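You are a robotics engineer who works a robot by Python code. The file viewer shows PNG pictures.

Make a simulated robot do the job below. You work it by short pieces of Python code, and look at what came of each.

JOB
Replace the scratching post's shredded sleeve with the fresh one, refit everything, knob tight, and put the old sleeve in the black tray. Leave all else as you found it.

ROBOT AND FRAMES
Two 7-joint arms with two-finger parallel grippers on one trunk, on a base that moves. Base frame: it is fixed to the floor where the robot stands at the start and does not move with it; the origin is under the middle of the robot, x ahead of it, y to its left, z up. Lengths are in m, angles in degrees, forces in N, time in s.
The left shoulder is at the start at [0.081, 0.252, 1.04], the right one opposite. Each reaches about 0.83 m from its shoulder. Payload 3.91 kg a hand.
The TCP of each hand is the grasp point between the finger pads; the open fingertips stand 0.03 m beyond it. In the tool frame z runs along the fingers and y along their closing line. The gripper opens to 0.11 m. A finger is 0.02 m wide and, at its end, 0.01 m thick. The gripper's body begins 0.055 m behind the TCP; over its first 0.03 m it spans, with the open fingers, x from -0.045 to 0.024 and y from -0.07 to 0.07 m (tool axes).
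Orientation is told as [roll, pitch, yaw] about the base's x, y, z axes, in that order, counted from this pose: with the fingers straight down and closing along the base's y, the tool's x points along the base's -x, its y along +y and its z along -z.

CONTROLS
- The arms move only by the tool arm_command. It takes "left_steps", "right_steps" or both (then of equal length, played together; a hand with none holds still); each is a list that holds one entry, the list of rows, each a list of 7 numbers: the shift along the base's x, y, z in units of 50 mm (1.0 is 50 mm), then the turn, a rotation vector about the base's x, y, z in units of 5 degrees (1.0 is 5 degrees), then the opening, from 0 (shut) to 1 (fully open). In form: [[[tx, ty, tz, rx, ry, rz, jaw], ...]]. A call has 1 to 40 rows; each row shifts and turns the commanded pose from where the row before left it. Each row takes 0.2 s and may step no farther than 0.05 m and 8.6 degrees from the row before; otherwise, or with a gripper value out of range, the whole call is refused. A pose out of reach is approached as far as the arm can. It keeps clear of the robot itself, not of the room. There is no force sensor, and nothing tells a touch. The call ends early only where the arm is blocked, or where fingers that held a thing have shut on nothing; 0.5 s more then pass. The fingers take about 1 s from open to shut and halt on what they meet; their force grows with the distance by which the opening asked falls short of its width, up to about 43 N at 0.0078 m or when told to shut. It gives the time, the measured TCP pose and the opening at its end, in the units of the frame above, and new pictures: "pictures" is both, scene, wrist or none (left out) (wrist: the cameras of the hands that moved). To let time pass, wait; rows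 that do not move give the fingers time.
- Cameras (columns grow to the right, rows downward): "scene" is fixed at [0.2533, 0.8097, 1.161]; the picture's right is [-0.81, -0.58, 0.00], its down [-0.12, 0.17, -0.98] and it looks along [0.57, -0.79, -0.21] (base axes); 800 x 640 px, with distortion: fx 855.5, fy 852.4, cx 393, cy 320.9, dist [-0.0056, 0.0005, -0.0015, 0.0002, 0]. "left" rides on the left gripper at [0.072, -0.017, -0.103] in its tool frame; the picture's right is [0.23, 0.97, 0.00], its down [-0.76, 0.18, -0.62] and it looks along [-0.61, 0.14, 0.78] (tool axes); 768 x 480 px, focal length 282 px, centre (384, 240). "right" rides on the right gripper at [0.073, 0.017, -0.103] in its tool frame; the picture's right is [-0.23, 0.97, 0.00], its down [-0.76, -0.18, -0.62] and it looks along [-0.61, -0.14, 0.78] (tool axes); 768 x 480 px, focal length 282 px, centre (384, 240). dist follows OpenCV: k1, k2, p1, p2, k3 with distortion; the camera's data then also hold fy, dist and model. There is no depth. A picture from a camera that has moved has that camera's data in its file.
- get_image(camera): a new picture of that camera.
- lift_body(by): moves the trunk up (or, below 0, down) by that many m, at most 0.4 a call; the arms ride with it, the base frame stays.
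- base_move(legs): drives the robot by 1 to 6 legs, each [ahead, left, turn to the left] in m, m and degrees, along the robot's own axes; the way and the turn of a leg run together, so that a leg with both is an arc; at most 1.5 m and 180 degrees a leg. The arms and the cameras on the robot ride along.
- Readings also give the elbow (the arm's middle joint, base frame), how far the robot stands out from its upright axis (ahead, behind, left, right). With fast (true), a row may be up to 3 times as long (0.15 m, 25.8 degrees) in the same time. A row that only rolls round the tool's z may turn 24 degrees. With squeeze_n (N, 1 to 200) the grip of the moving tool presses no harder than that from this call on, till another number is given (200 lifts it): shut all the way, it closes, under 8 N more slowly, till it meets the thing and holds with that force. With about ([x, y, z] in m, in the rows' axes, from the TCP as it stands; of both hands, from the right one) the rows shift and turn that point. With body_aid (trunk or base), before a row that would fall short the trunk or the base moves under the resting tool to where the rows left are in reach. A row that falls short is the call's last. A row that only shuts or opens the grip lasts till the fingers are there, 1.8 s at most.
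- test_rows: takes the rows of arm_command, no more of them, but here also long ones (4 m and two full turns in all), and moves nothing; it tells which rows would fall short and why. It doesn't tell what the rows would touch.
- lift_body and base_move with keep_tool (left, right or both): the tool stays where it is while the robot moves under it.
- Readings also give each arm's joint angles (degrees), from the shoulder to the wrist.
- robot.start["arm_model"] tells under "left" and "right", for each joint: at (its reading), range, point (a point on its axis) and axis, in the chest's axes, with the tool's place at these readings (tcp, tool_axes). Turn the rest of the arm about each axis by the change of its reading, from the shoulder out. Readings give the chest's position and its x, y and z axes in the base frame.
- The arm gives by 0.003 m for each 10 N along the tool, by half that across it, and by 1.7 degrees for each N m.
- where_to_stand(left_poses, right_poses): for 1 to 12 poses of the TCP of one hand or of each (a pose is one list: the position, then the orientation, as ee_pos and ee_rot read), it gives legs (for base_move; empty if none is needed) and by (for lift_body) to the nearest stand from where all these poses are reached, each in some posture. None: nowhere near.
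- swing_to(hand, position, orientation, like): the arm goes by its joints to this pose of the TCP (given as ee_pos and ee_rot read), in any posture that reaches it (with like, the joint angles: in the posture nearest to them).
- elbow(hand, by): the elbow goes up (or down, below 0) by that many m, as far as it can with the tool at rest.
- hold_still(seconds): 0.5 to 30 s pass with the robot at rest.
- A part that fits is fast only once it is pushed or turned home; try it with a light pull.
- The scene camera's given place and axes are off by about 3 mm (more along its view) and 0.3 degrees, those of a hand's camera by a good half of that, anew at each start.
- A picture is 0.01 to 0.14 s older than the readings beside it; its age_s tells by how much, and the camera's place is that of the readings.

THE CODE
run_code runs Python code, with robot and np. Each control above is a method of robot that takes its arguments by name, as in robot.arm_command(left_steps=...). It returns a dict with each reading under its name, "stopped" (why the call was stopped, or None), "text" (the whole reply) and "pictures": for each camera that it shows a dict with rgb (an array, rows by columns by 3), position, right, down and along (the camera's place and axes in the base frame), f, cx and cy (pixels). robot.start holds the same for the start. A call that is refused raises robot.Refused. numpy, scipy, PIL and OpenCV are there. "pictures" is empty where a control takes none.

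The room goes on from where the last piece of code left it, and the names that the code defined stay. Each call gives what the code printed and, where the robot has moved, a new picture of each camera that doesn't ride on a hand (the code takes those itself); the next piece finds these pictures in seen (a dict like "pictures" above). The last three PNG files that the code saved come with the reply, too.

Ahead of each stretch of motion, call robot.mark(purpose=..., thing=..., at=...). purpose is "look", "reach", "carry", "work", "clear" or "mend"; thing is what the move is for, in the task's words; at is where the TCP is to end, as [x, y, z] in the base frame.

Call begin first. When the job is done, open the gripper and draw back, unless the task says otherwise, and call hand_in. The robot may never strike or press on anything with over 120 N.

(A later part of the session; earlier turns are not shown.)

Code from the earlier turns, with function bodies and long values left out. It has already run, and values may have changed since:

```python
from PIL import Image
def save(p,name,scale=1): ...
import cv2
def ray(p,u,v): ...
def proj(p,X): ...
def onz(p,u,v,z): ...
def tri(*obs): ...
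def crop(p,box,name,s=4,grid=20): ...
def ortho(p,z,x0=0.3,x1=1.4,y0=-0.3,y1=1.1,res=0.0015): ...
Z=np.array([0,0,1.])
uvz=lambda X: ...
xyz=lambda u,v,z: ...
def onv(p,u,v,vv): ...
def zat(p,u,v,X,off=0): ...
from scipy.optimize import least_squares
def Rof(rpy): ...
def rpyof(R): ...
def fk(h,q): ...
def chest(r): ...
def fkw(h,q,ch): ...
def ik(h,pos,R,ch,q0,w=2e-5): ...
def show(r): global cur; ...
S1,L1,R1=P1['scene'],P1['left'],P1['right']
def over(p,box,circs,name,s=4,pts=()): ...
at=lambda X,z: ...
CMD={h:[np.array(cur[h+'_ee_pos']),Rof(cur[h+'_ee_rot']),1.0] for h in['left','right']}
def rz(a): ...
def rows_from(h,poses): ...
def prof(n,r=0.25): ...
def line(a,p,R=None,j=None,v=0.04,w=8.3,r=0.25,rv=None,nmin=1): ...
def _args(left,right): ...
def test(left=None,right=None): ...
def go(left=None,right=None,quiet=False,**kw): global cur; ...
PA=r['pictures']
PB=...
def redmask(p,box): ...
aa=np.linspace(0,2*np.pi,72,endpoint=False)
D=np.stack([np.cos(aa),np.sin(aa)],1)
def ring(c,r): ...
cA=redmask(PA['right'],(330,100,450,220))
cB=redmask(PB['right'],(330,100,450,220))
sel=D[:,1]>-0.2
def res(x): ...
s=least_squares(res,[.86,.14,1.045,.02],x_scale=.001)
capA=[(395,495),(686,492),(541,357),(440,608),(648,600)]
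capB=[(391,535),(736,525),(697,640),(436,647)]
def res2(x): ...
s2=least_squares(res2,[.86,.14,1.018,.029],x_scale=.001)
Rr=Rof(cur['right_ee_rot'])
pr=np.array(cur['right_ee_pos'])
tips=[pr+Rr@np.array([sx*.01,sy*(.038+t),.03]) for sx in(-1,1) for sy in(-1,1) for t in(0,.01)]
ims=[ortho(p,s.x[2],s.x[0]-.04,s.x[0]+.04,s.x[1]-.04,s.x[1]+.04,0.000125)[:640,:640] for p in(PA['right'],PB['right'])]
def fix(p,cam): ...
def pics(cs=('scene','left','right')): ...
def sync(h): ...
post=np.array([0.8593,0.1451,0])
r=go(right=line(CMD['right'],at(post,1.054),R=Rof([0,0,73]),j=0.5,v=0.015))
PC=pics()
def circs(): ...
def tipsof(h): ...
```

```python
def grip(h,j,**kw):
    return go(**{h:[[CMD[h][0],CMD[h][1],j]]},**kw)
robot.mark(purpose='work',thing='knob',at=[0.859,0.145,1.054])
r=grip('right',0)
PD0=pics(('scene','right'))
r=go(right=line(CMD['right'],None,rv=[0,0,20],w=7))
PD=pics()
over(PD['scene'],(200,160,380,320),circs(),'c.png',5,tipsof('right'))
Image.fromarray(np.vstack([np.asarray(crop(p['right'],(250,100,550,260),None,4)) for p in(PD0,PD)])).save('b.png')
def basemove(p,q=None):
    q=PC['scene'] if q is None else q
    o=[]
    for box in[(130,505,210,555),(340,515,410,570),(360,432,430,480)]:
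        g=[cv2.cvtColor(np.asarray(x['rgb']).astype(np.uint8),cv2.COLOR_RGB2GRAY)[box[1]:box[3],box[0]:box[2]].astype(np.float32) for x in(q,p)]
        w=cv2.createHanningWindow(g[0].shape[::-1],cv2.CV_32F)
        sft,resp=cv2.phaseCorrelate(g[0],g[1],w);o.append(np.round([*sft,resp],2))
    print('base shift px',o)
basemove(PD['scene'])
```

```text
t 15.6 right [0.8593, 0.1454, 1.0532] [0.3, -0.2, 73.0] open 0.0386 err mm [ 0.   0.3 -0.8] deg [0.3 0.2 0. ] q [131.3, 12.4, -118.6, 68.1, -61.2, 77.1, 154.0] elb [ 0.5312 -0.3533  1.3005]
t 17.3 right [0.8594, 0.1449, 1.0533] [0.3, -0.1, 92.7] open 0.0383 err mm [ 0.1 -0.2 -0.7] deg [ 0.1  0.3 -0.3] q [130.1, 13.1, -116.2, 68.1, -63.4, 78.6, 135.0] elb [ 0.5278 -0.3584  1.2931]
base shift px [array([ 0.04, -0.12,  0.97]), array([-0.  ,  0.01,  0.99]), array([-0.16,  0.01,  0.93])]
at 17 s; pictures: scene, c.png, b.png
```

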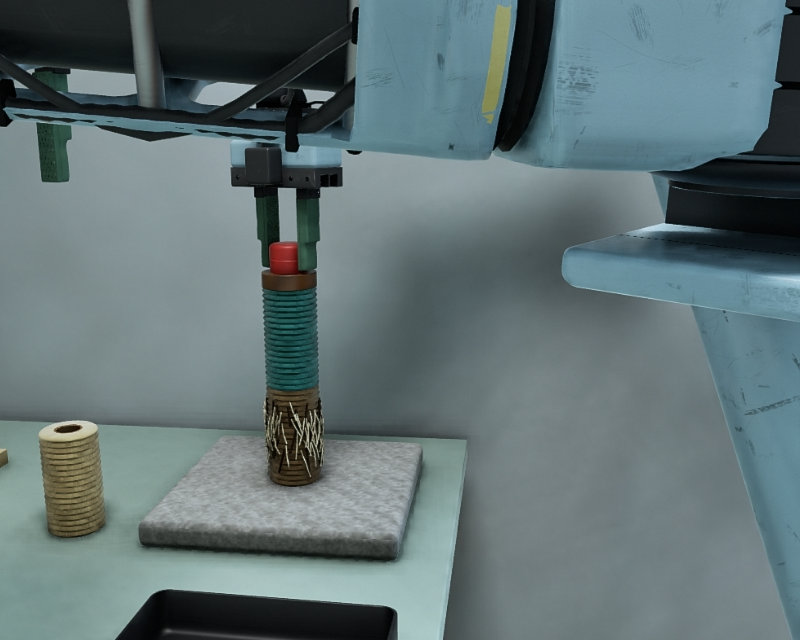

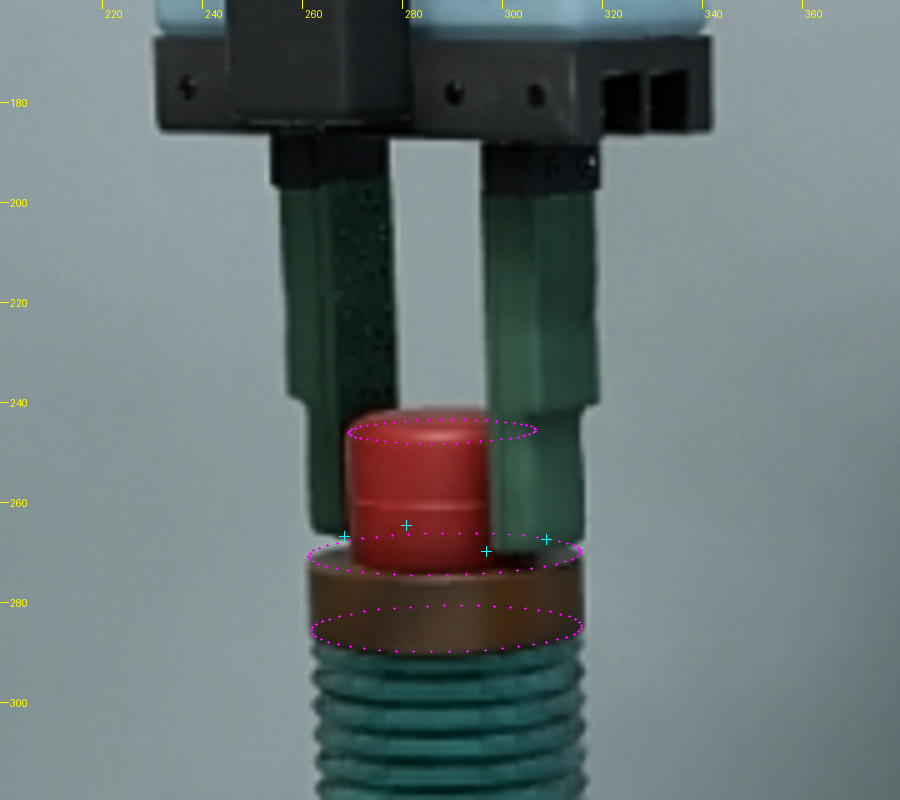

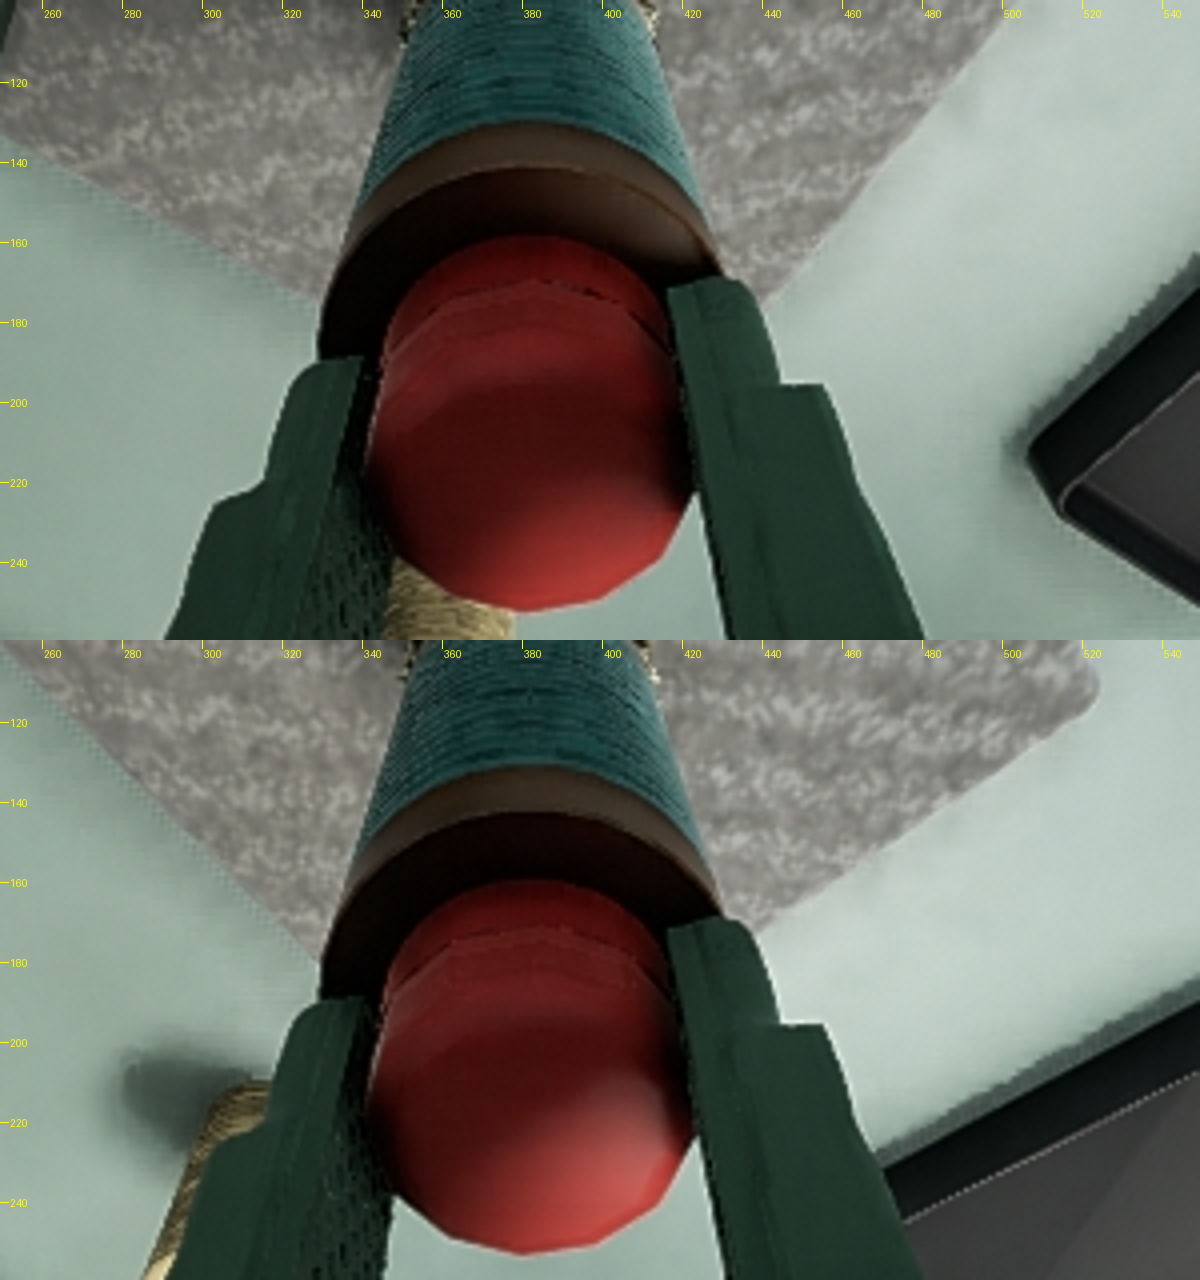

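```python
turned=20
def roll(a,dz=0,w=20):
    global turned
    try: r=go(right=line(CMD['right'],CMD['right'][0]+dz*Z,rv=[0,0,a],w=w,r=0.15))
    except robot.Refused as e:
        print('refused',e); r=go(right=line(CMD['right'],CMD['right'][0]+dz*Z,rv=[0,0,a],w=8.5,r=0.08))
    turned+=a;return r
r=roll(120,0.001)
PE=pics(('scene','right'));basemove(PE['scene'])
over(PE['scene'],(230,210,350,310),circs(),'c.png',8,tipsof('right'));crop(PE['right'],(250,100,550,280),'b.png',4)
```

```text
t 19.1 right [0.8594, 0.1443, 1.0542] [0.4, -0.1, -146.9] open 0.0383 err mm [ 0.1 -0.8 -0.8] deg [-0.4 -0.1  0.1] q [124.2, 15.1, -104.9, 68.4, -73.8, 84.9, 17.5] elb [ 0.5283 -0.3668  1.2626]
base shift px [array([ 0.52, -0.11,  0.98]), array([0.51, 0.01, 0.95]), array([ 0.08, -0.  ,  0.96])]
at 19 s; pictures: scene, c.png, b.png
```

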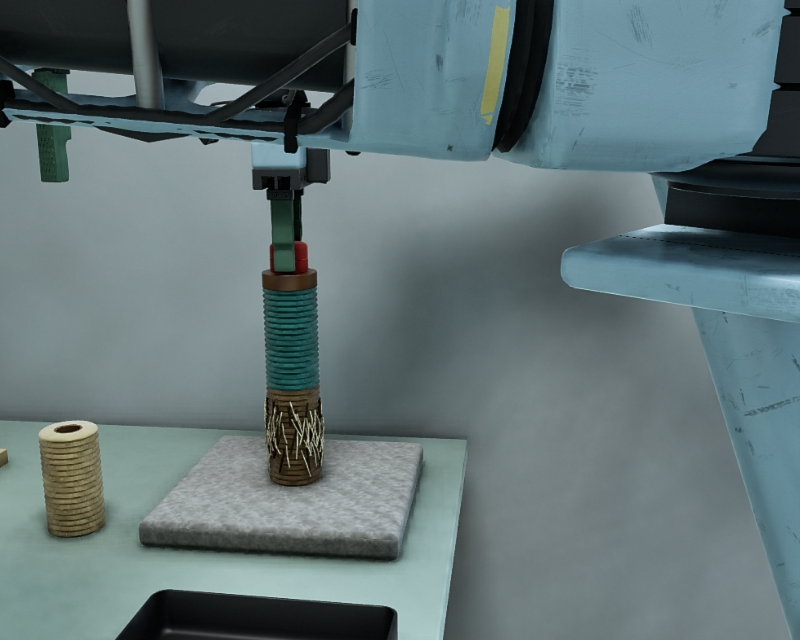

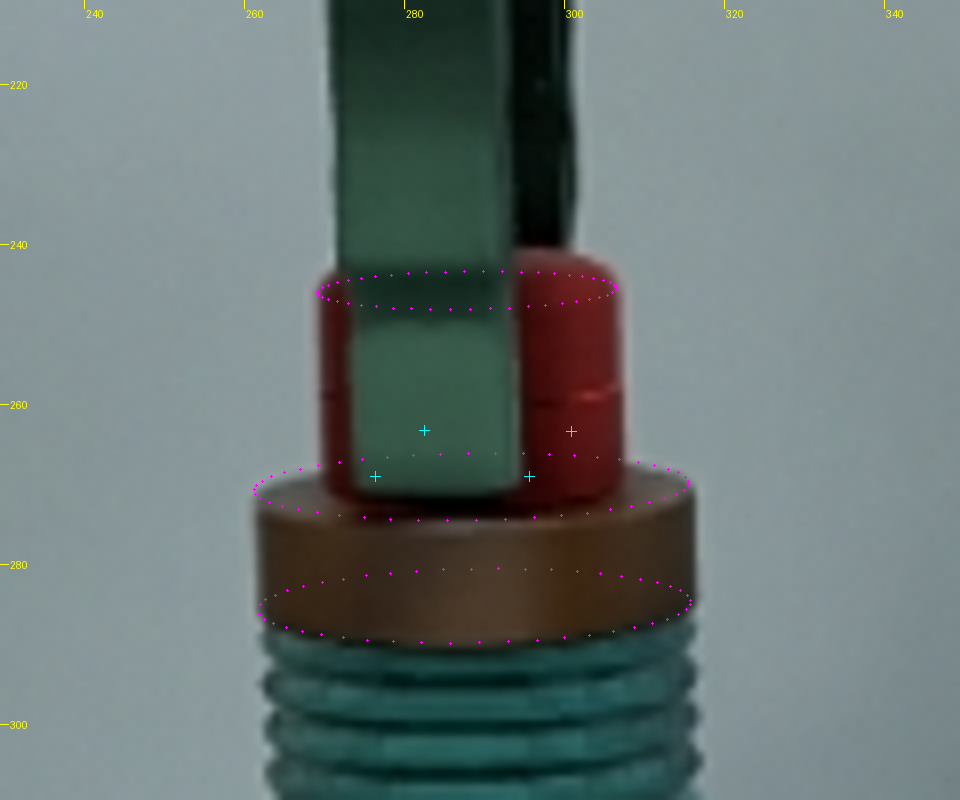

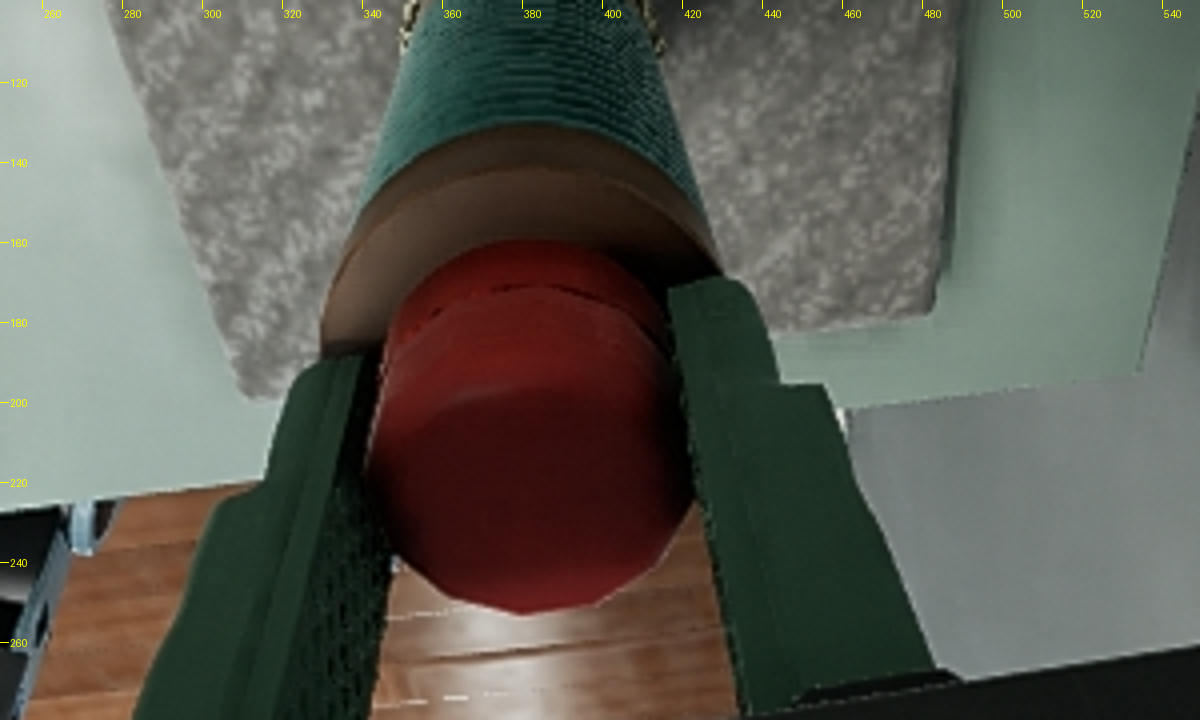

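```python
test(right=line(CMD['right'],None,rv=[0,0,180],w=20,r=0.15))
r=roll(180,0.003)
PF=pics(('scene','right'));basemove(PF['scene'])
over(PF['scene'],(230,210,350,310),circs(),'c.png',8,tipsof('right'));crop(PF['right'],(250,100,550,280),'b.png',4)
```

```text
test: every row is in reach
t 21.7 right [0.8596, 0.1441, 1.0546] [0.2, 0.0, 32.7] open 0.0382 err mm [ 0.3 -1.  -3.4] deg [ 0.2  0.1 -0.3] q [118.8, 16.4, -94.8, 68.5, -81.6, 90.5, -161.1] elb [ 0.5291 -0.3758  1.2358]
base shift px [array([ 1.16, -0.26,  0.9 ]), array([ 1.23, -1.11,  0.94]), array([-0.47, -0.86,  0.95])]
at 22 s; pictures: scene, c.png, b.png
```

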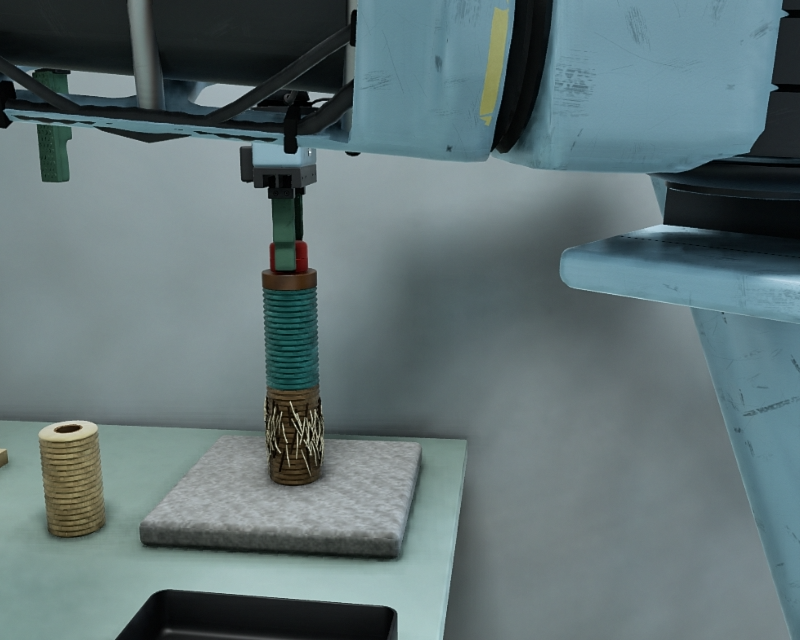

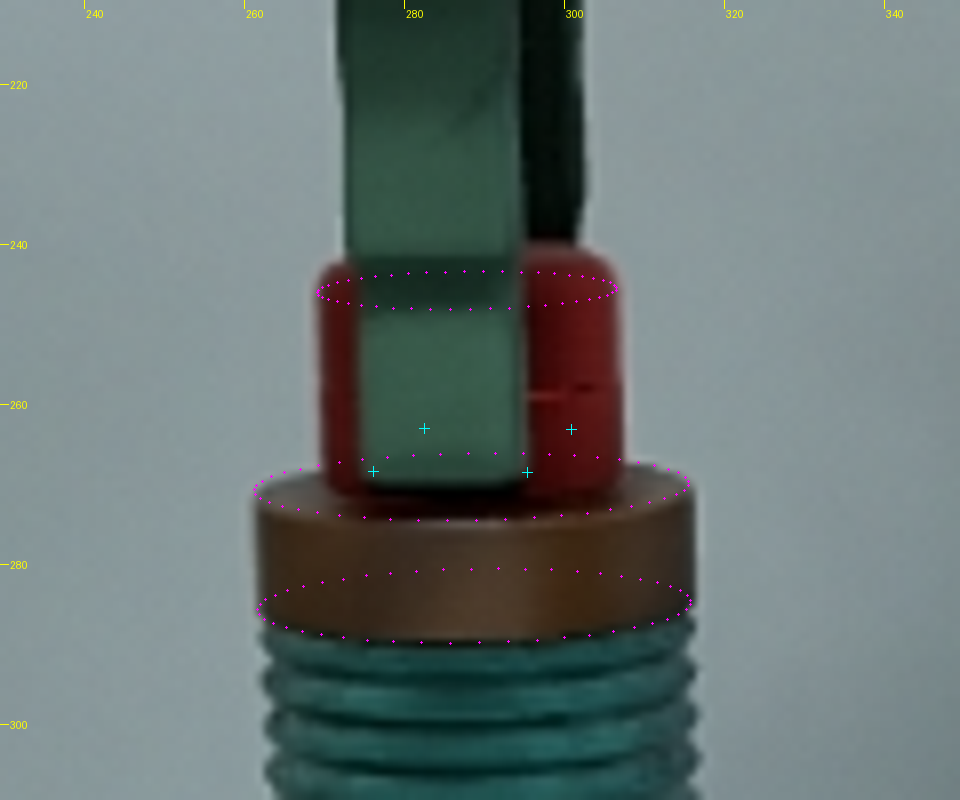

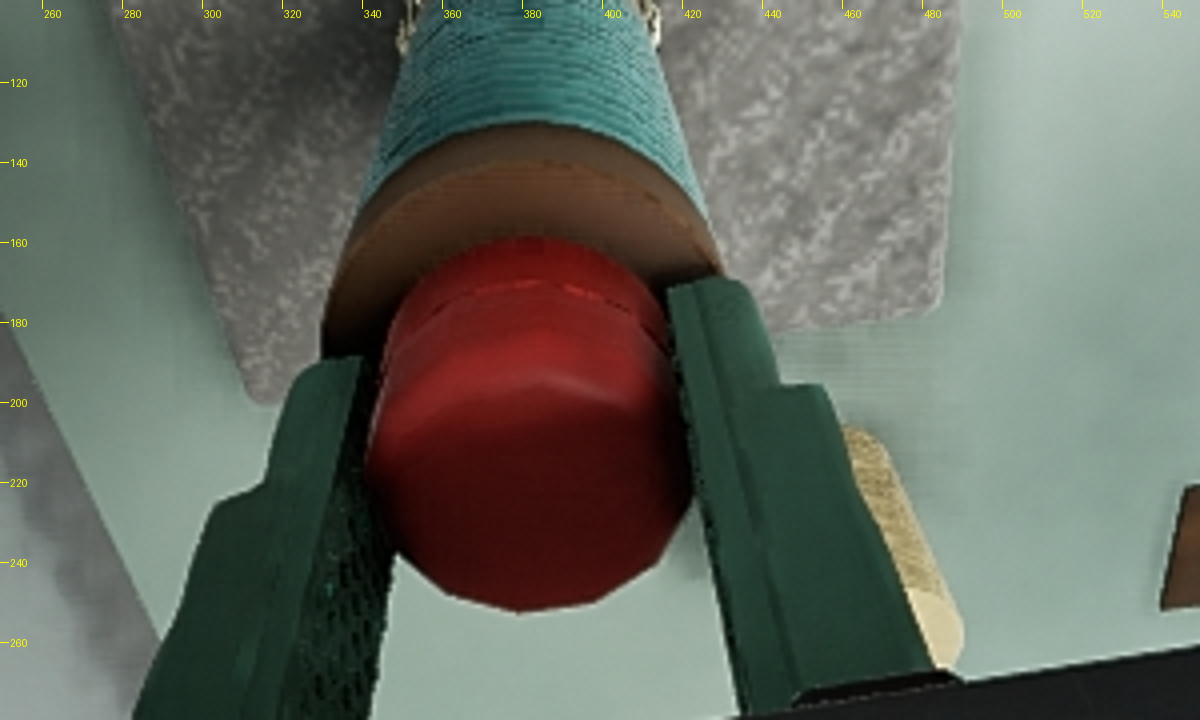

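```python
def rewind(a,dz=0):
    c=CMD['right'];p=c[0]+dz*Z
    ps=[]
    if dz: ps+=[[p,c[1],0]]
    ps+=[[p,c[1],0.5]]
    r=go(right=ps,quiet=True);assert r['right_opening']>0.048,r['text']
    return go(right=line(CMD['right'],None,rv=[0,0,a],w=23.5,r=0.1))
robot.mark(purpose='work',thing='knob',at=[0.859,0.145,1.055])
r=rewind(-300,-0.0025)
PG=pics(('scene','right'));basemove(PG['scene'])
Image.fromarray(np.hstack([np.asarray(crop(p,(250,225,330,305),None,8,10)) for p in(S1,PG['scene'])])).save('a.png')
over(PG['right'],(250,100,550,320),circs(),'b.png',4,tipsof('right'))
```

```text
t 26.4 right [0.8589, 0.1445, 1.0568] [0.0, 0.1, 92.8] open 0.0552 err mm [-0.4 -0.6  1.3] deg [-0.1 -0.  -0.2] q [129.6, 13.4, -114.9, 68.2, -64.7, 79.2, 135.2] elb [ 0.5256 -0.3582  1.2897]
base shift px [array([ 1.08, -0.33,  0.9 ]), array([ 1.18, -1.13,  0.9 ]), array([-0.74, -0.85,  0.96])]
at 26 s; pictures: scene, a.png, b.png
```

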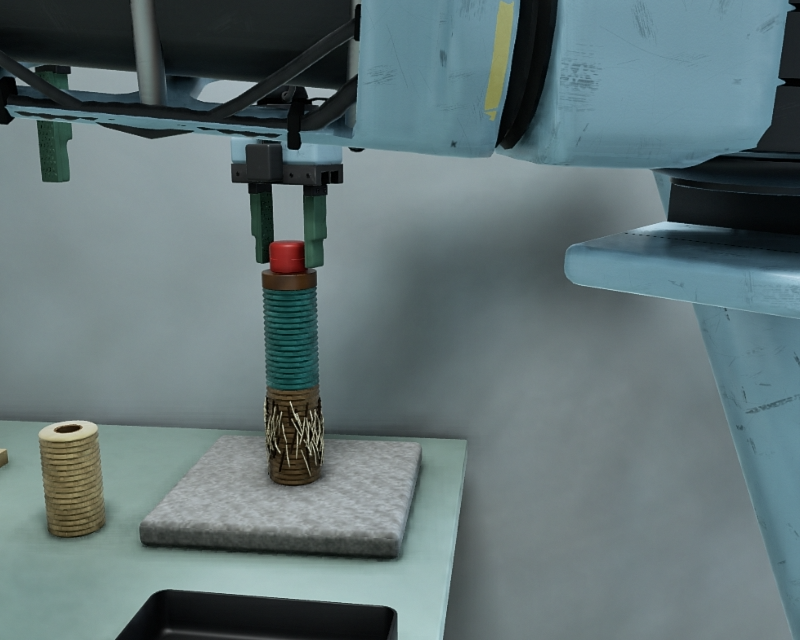

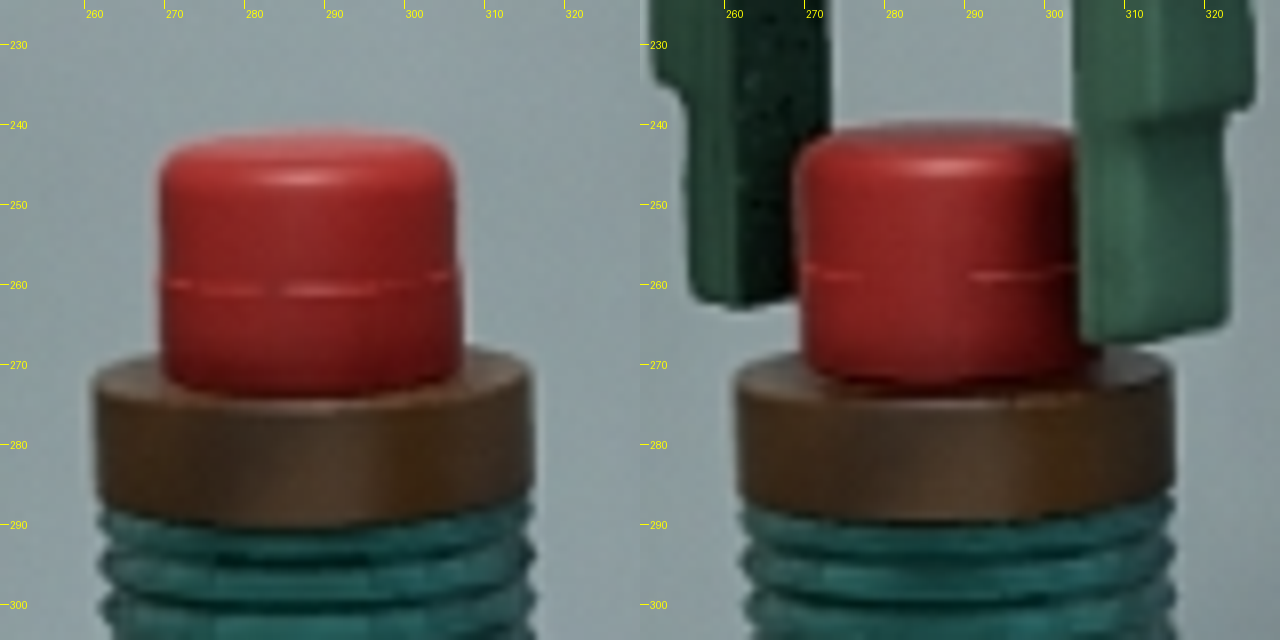

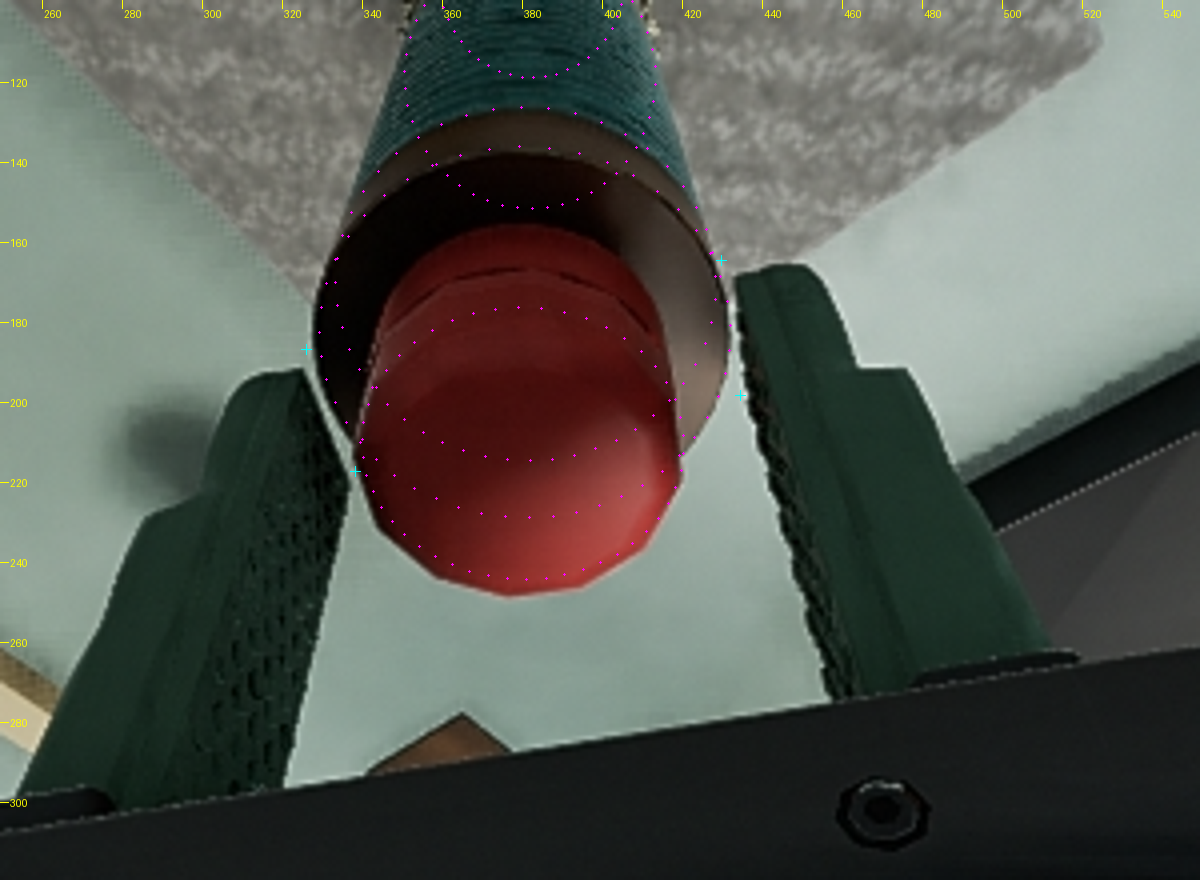

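```python
sync('right')
post=np.array([0.8604,0.1443,0])
r=go(right=[[at(post,1.0553),Rof([0,0,92]),0.45],[at(post,1.0553),Rof([0,0,92]),0]])
PH0=pics(('scene','right'))
r=roll(150,0.001)
PH1=pics(('scene','right'));basemove(PH1['scene'])
Image.fromarray(np.hstack([np.asarray(crop(p['scene'],(250,225,330,305),None,8,10)) for p in(PH0,PH1)])).save('a.png')
Image.fromarray(np.vstack([np.asarray(crop(p['right'],(250,100,550,260),None,4)) for p in(PH0,PH1)])).save('b.png')
```

```text
t 27.1 right [0.8604, 0.1442, 1.056] [0.0, -0.2, 92.2] open 0.039 err mm [ 0.  -0.1  0.7] deg [0.2 0.  0.2] q [129.4, 13.2, -115.0, 67.8, -64.7, 79.2, 135.8] elb [ 0.5283 -0.3543  1.292 ]
t 29.3 right [0.859, 0.1434, 1.0562] [0.0, -0.3, -118.0] open 0.039 err mm [-1.4 -0.9 -0.1] deg [-0.3  0.1  0. ] q [123.0, 15.3, -102.9, 67.6, -75.1, 86.3, -11.7] elb [ 0.5285 -0.3669  1.2603]
base shift px [array([ 1.02, -0.36,  0.9 ]), array([ 1.27, -1.15,  0.9 ]), array([-0.66, -0.82,  0.95])]
at 29 s; pictures: scene, a.png, b.png
```

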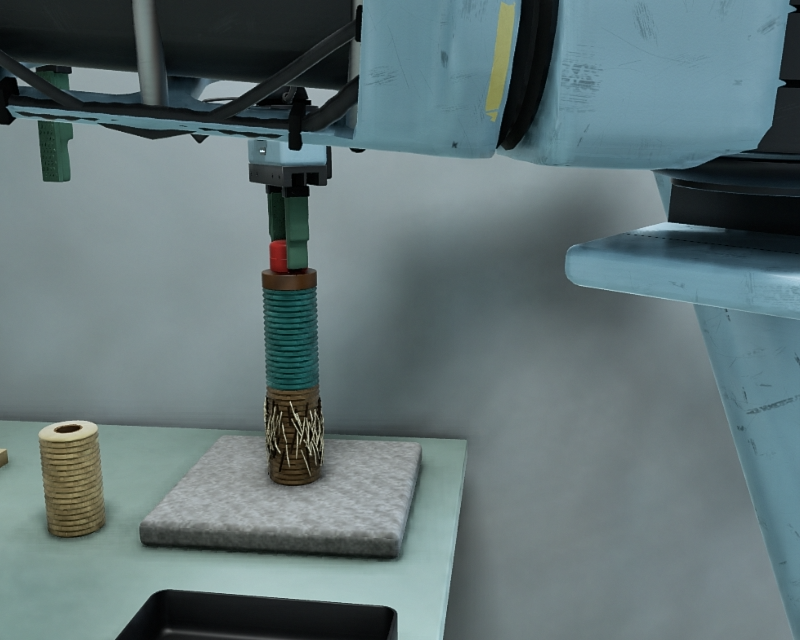

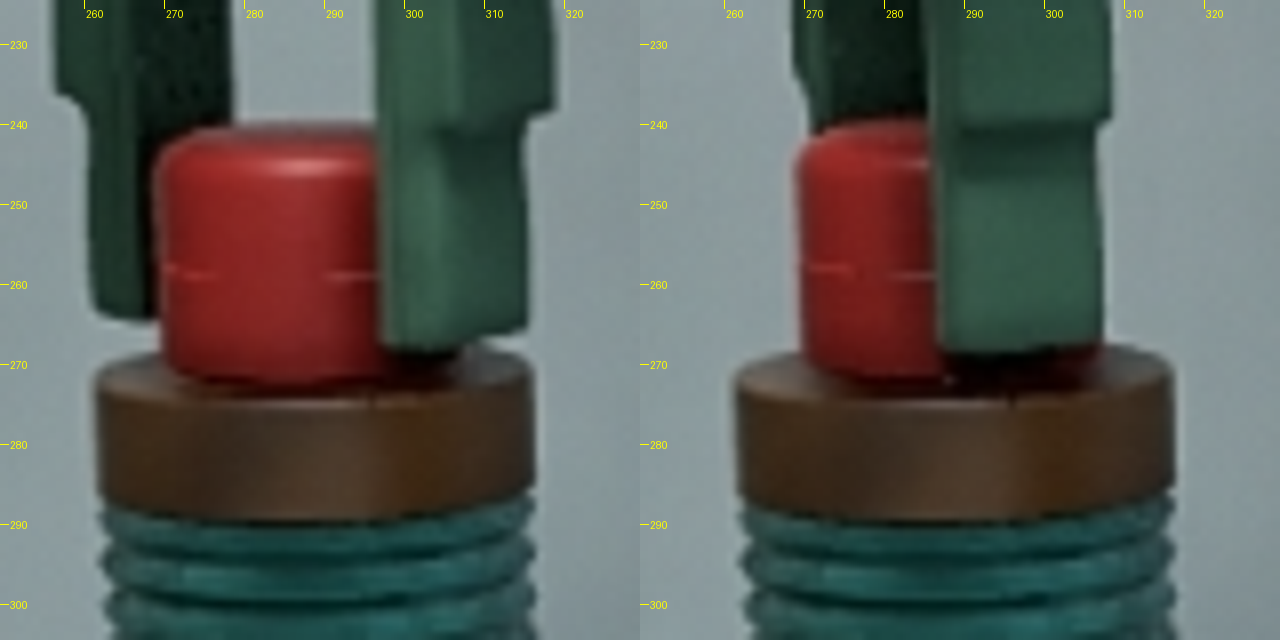

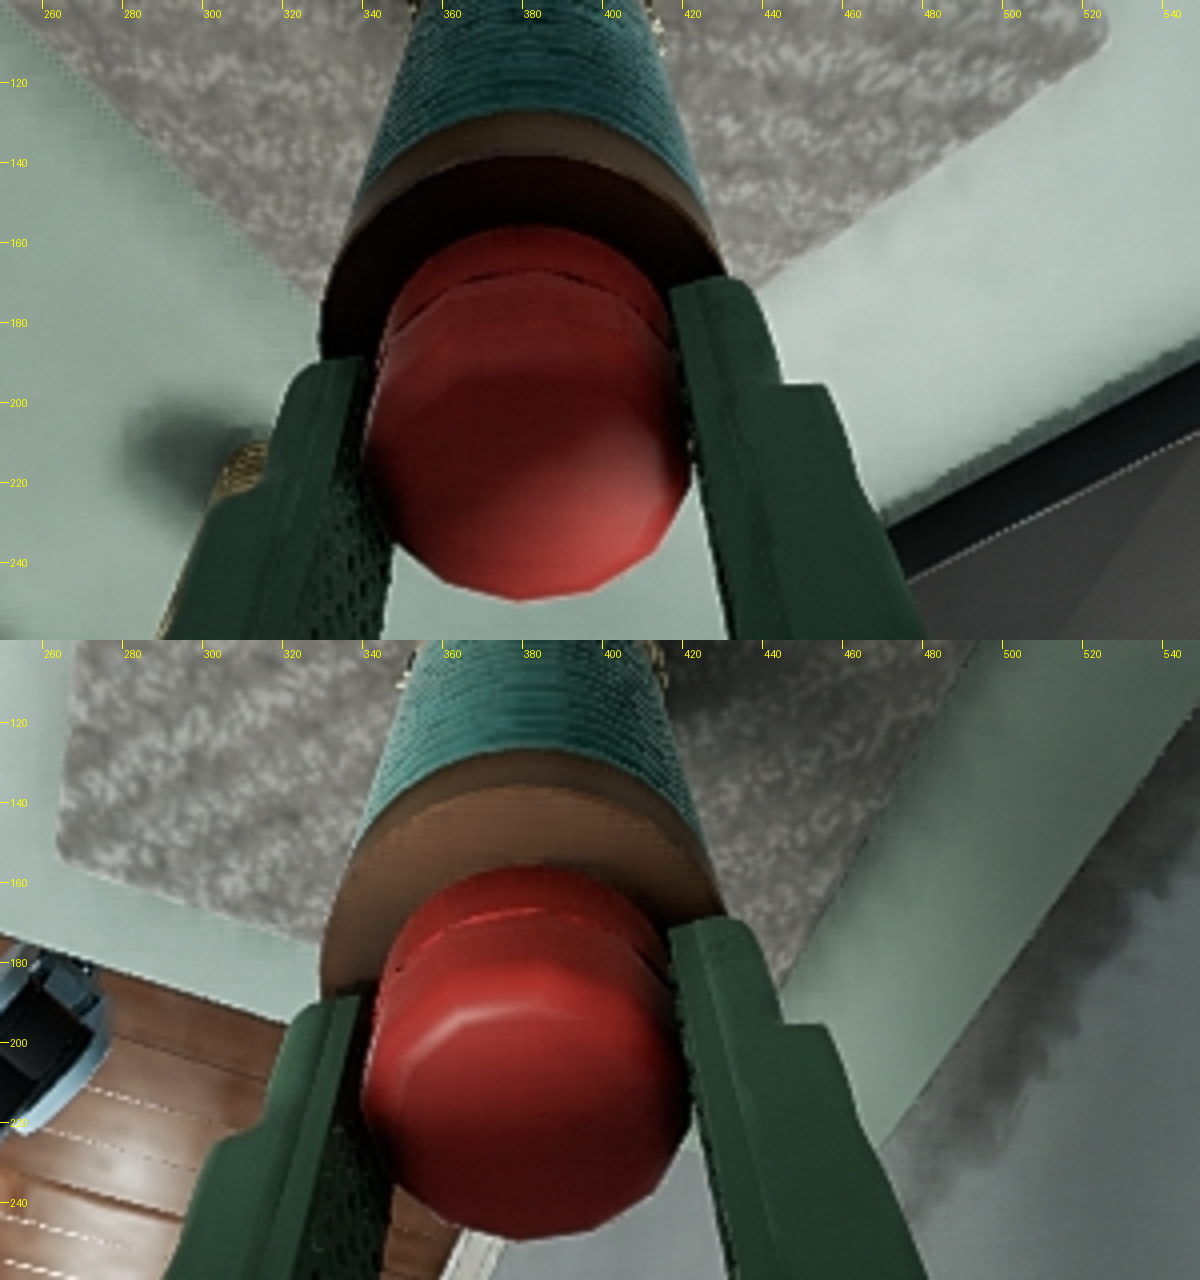

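```python
ps=line(CMD['right'],CMD['right'][0]+np.array([-0.0005,0,0.0007]),rv=[0,0,150],w=20,r=0.15)
ps+=[[ps[-1][0]+0.002*Z,ps[-1][1],0]]
r=go(right=ps);turned+=150
PH2=pics(('scene','right'));basemove(PH2['scene']);print(turned)
Image.fromarray(np.hstack([np.asarray(crop(p['scene'],(250,225,330,305),None,8,10)) for p in(PH1,PH2)])).save('a.png')
crop(PH2['right'],(250,100,550,280),'b.png',4)
```

```text
t 31.4 right [0.8613, 0.1429, 1.0575] [-0.1, -0.1, 32.0] open 0.039 err mm [ 1.4 -1.4 -1.5] deg [-0.  -0.1 -0. ] q [118.5, 16.3, -94.1, 68.2, -82.2, 90.9, -160.6] elb [ 0.5313 -0.3756  1.2374]
base shift px [array([ 1.06, -0.3 ,  0.91]), array([ 1.16, -1.13,  0.88]), array([-0.69, -0.84,  0.94])]
620
at 31 s; pictures: scene, a.png, b.png
```

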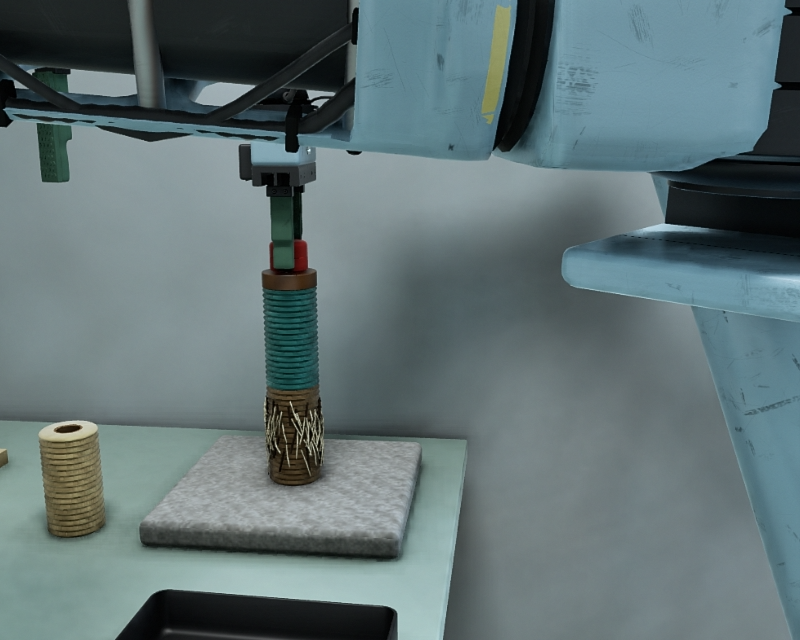

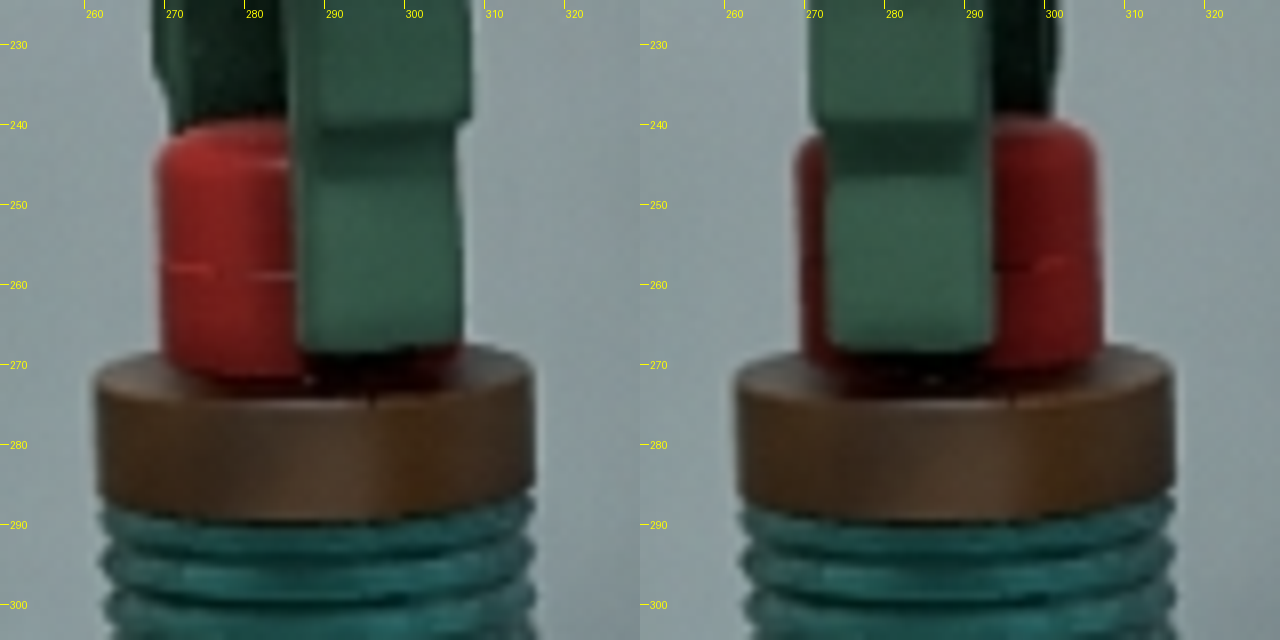

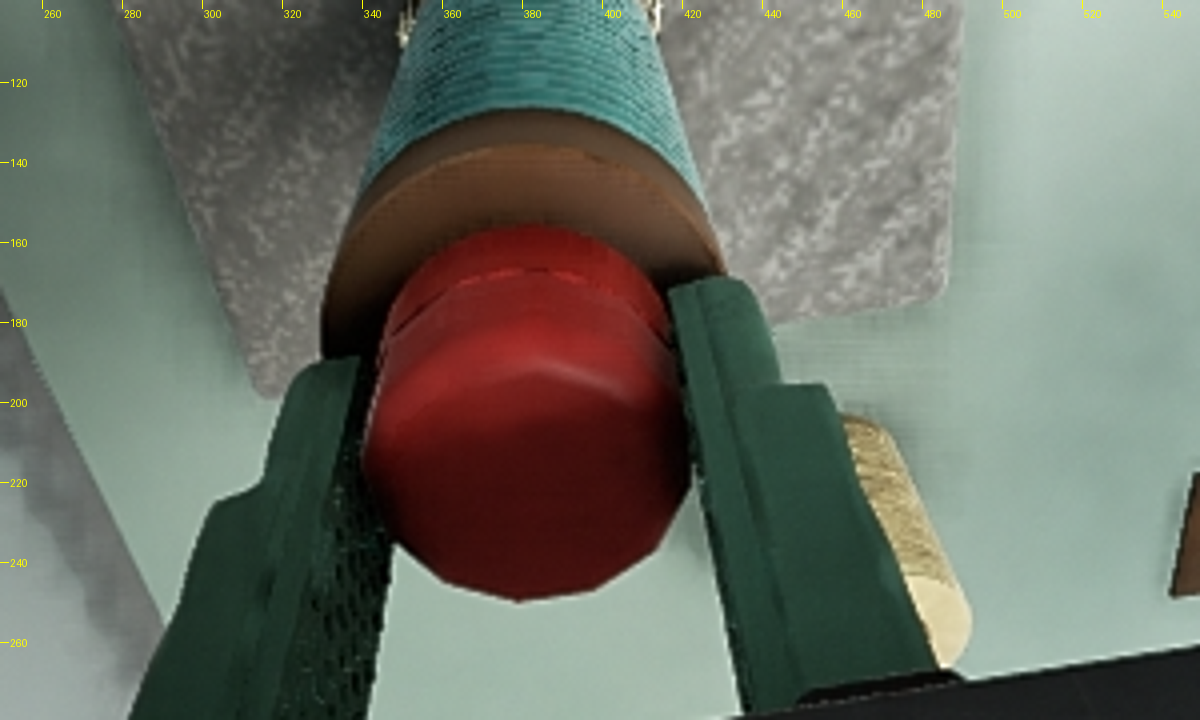

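```python
post=np.array([0.8600,0.1436,0])
def stroke_back(a,zgrip,dz=0):
    c=CMD['right'];p=c[0]+dz*Z
    r=go(right=[[p,c[1],0.5]],quiet=True)
    if r['right_opening']<0.048: r=grip('right',0.5,quiet=True)
    assert r['right_opening']>0.048,r['text']
    r=go(right=line(CMD['right'],at(post,zgrip),rv=[0,0,a],w=23.5,r=0.1))
    Rt=CMD['right'][1];CMD['right'][0]=np.array(r['right_ee_pos'])
    if np.linalg.norm(CMD['right'][0]-at(post,zgrip))>0.0012:
        return go(right=[[at(post,zgrip),Rt,0.45],[at(post,zgrip),Rt,0]])
    return grip('right',0)
r=stroke_back(-300,1.0565,-0.0015)
PI0=pics(('scene','right'))
r=roll(150,0.002)
PI1=pics(('scene','right'));basemove(PI1['scene']);print(turned)
Image.fromarray(np.hstack([np.asarray(crop(p['scene'],(250,225,330,305),None,8,10)) for p in(PI0,PI1)])).save('a.png')
Image.fromarray(np.vstack([np.asarray(crop(p['right'],(250,100,550,260),None,4)) for p in(PI0,PI1)])).save('b.png')
```

```text
t 35.2 right [0.8595, 0.1421, 1.0562] [0.0, -0.3, 91.9] open 0.0546 err mm [-0.5 -1.5 -0.3] deg [ 0.3  0.  -0.1] q [129.8, 13.6, -115.2, 68.3, -64.4, 79.0, 135.9] elb [ 0.5295 -0.362   1.2897]
t 35.9 right [0.8606, 0.1431, 1.0563] [0.1, -0.1, 91.9] open 0.0382 err mm [ 0.6 -0.5 -0.2] deg [ 0.1  0.1 -0.1] q [129.8, 13.2, -115.2, 67.7, -64.3, 79.4, 135.7] elb [ 0.5286 -0.3578  1.2934]
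t 38.1 right [0.8605, 0.1449, 1.0579] [0.1, 0.2, -117.9] open 0.0382 err mm [ 0.5  1.3 -0.6] deg [ 0.1 -0.2  0.1] q [123.0, 15.4, -102.5, 67.9, -75.4, 86.1, -11.6] elb [ 0.5305 -0.3712  1.2607]
base shift px [array([ 1.08, -0.33,  0.9 ]), array([ 1.15, -1.09,  0.9 ]), array([-0.7 , -0.82,  0.94])]
770
at 38 s; pictures: scene, a.png, b.png
```

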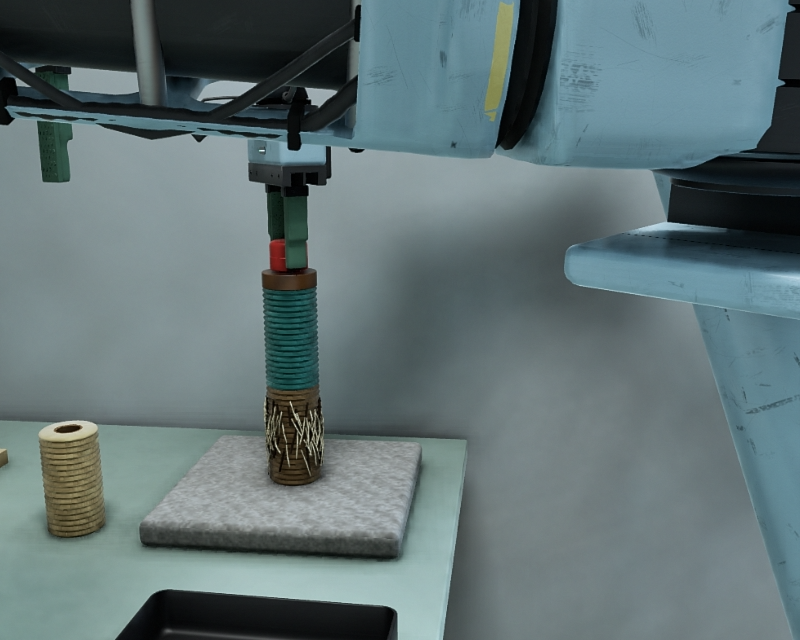

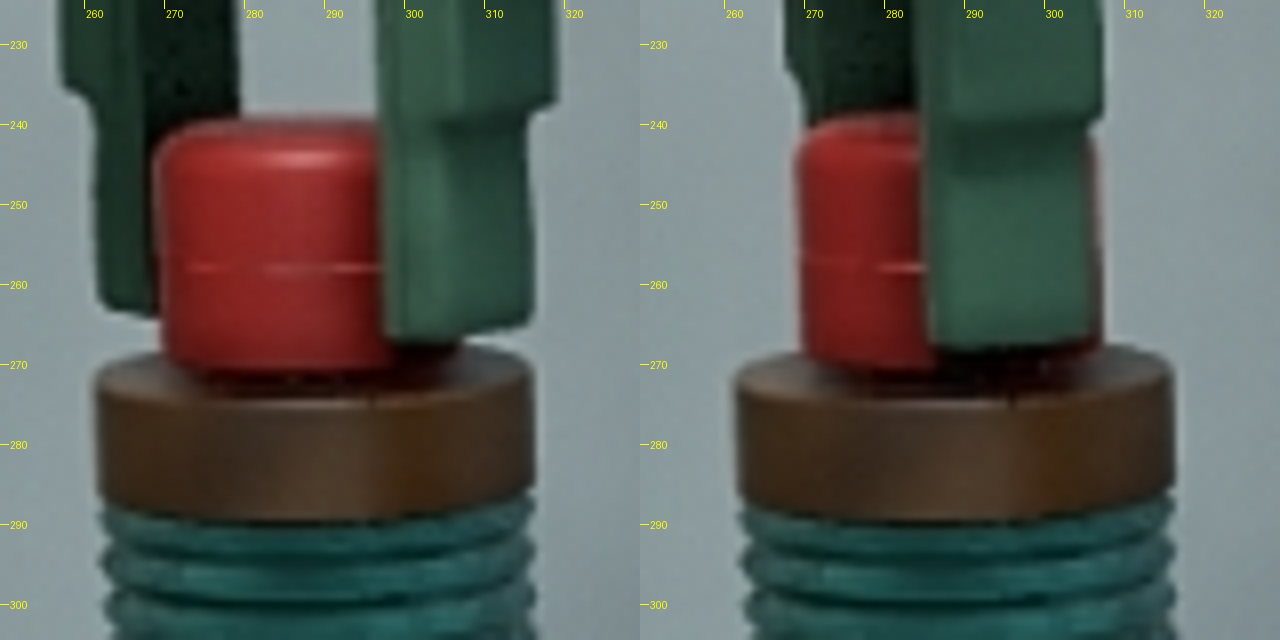

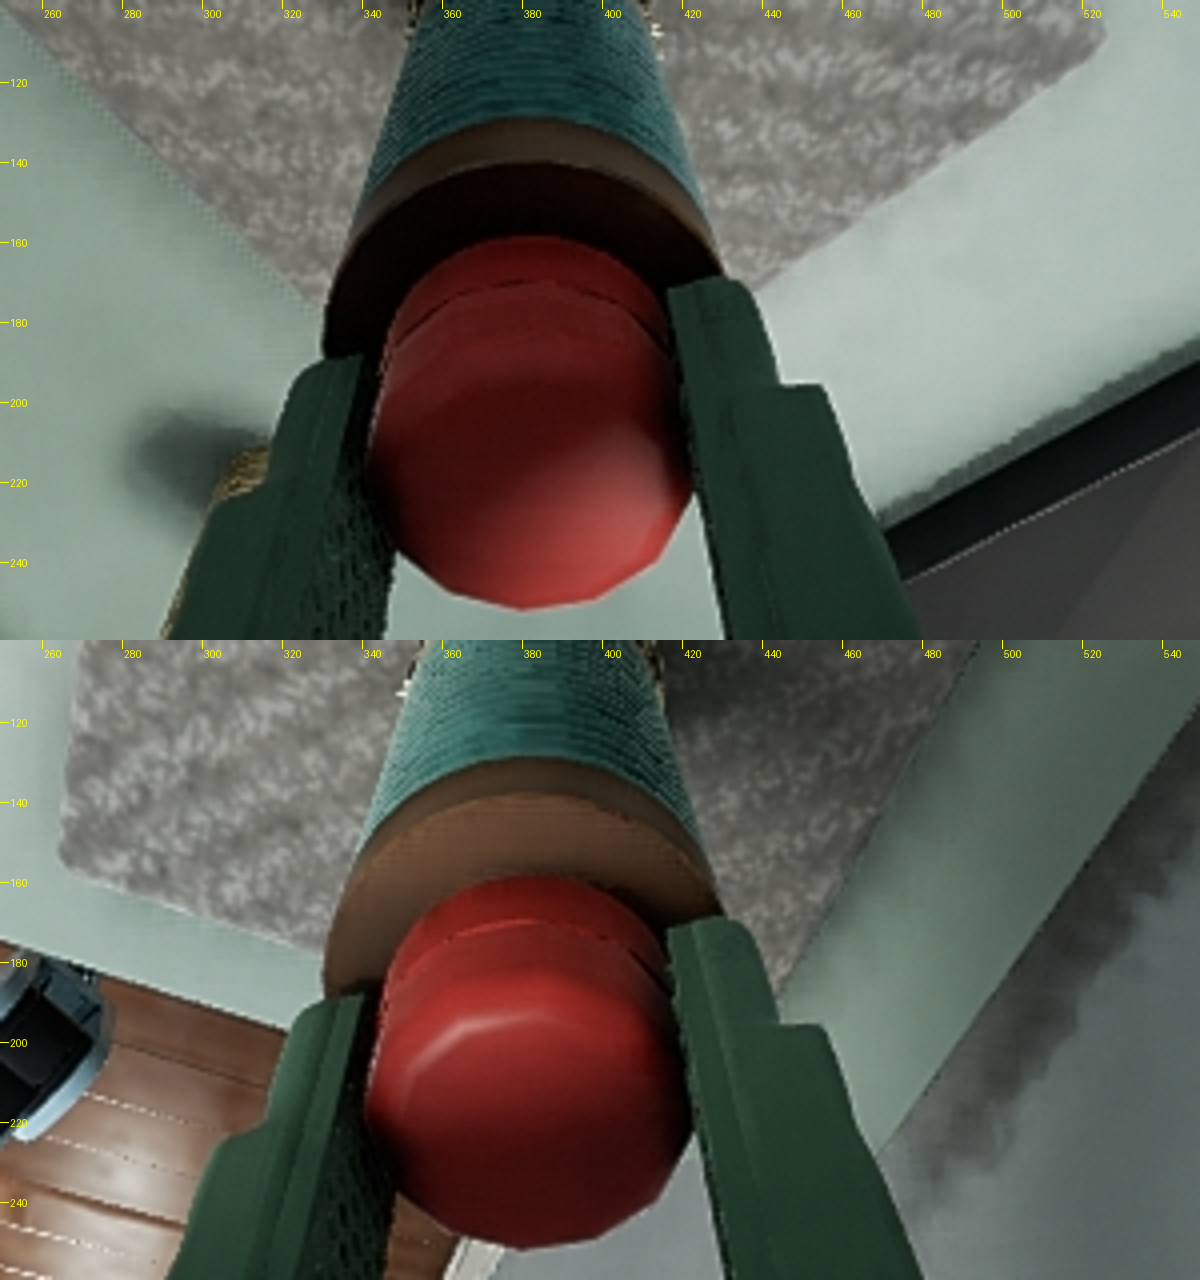

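```python
r=roll(150,0.0015)
PI2=pics(('scene','right'));basemove(PI2['scene']);print(turned)
Image.fromarray(np.hstack([np.asarray(crop(p['scene'],(250,225,330,305),None,8,10)) for p in(PI1,PI2)])).save('a.png')
```

```text
t 40.2 right [0.8609, 0.1436, 1.058] [0.2, 0.1, 32.1] open 0.0382 err mm [ 0.9  0.  -2. ] deg [0.1 0.2 0.1] q [118.6, 16.2, -94.0, 67.8, -82.0, 91.3, -160.8] elb [ 0.5328 -0.3749  1.2352]
base shift px [array([ 1.07, -0.34,  0.91]), array([ 1.16, -1.21,  0.9 ]), array([-0.67, -0.82,  0.95])]
920
at 40 s; pictures: scene, a.png
```

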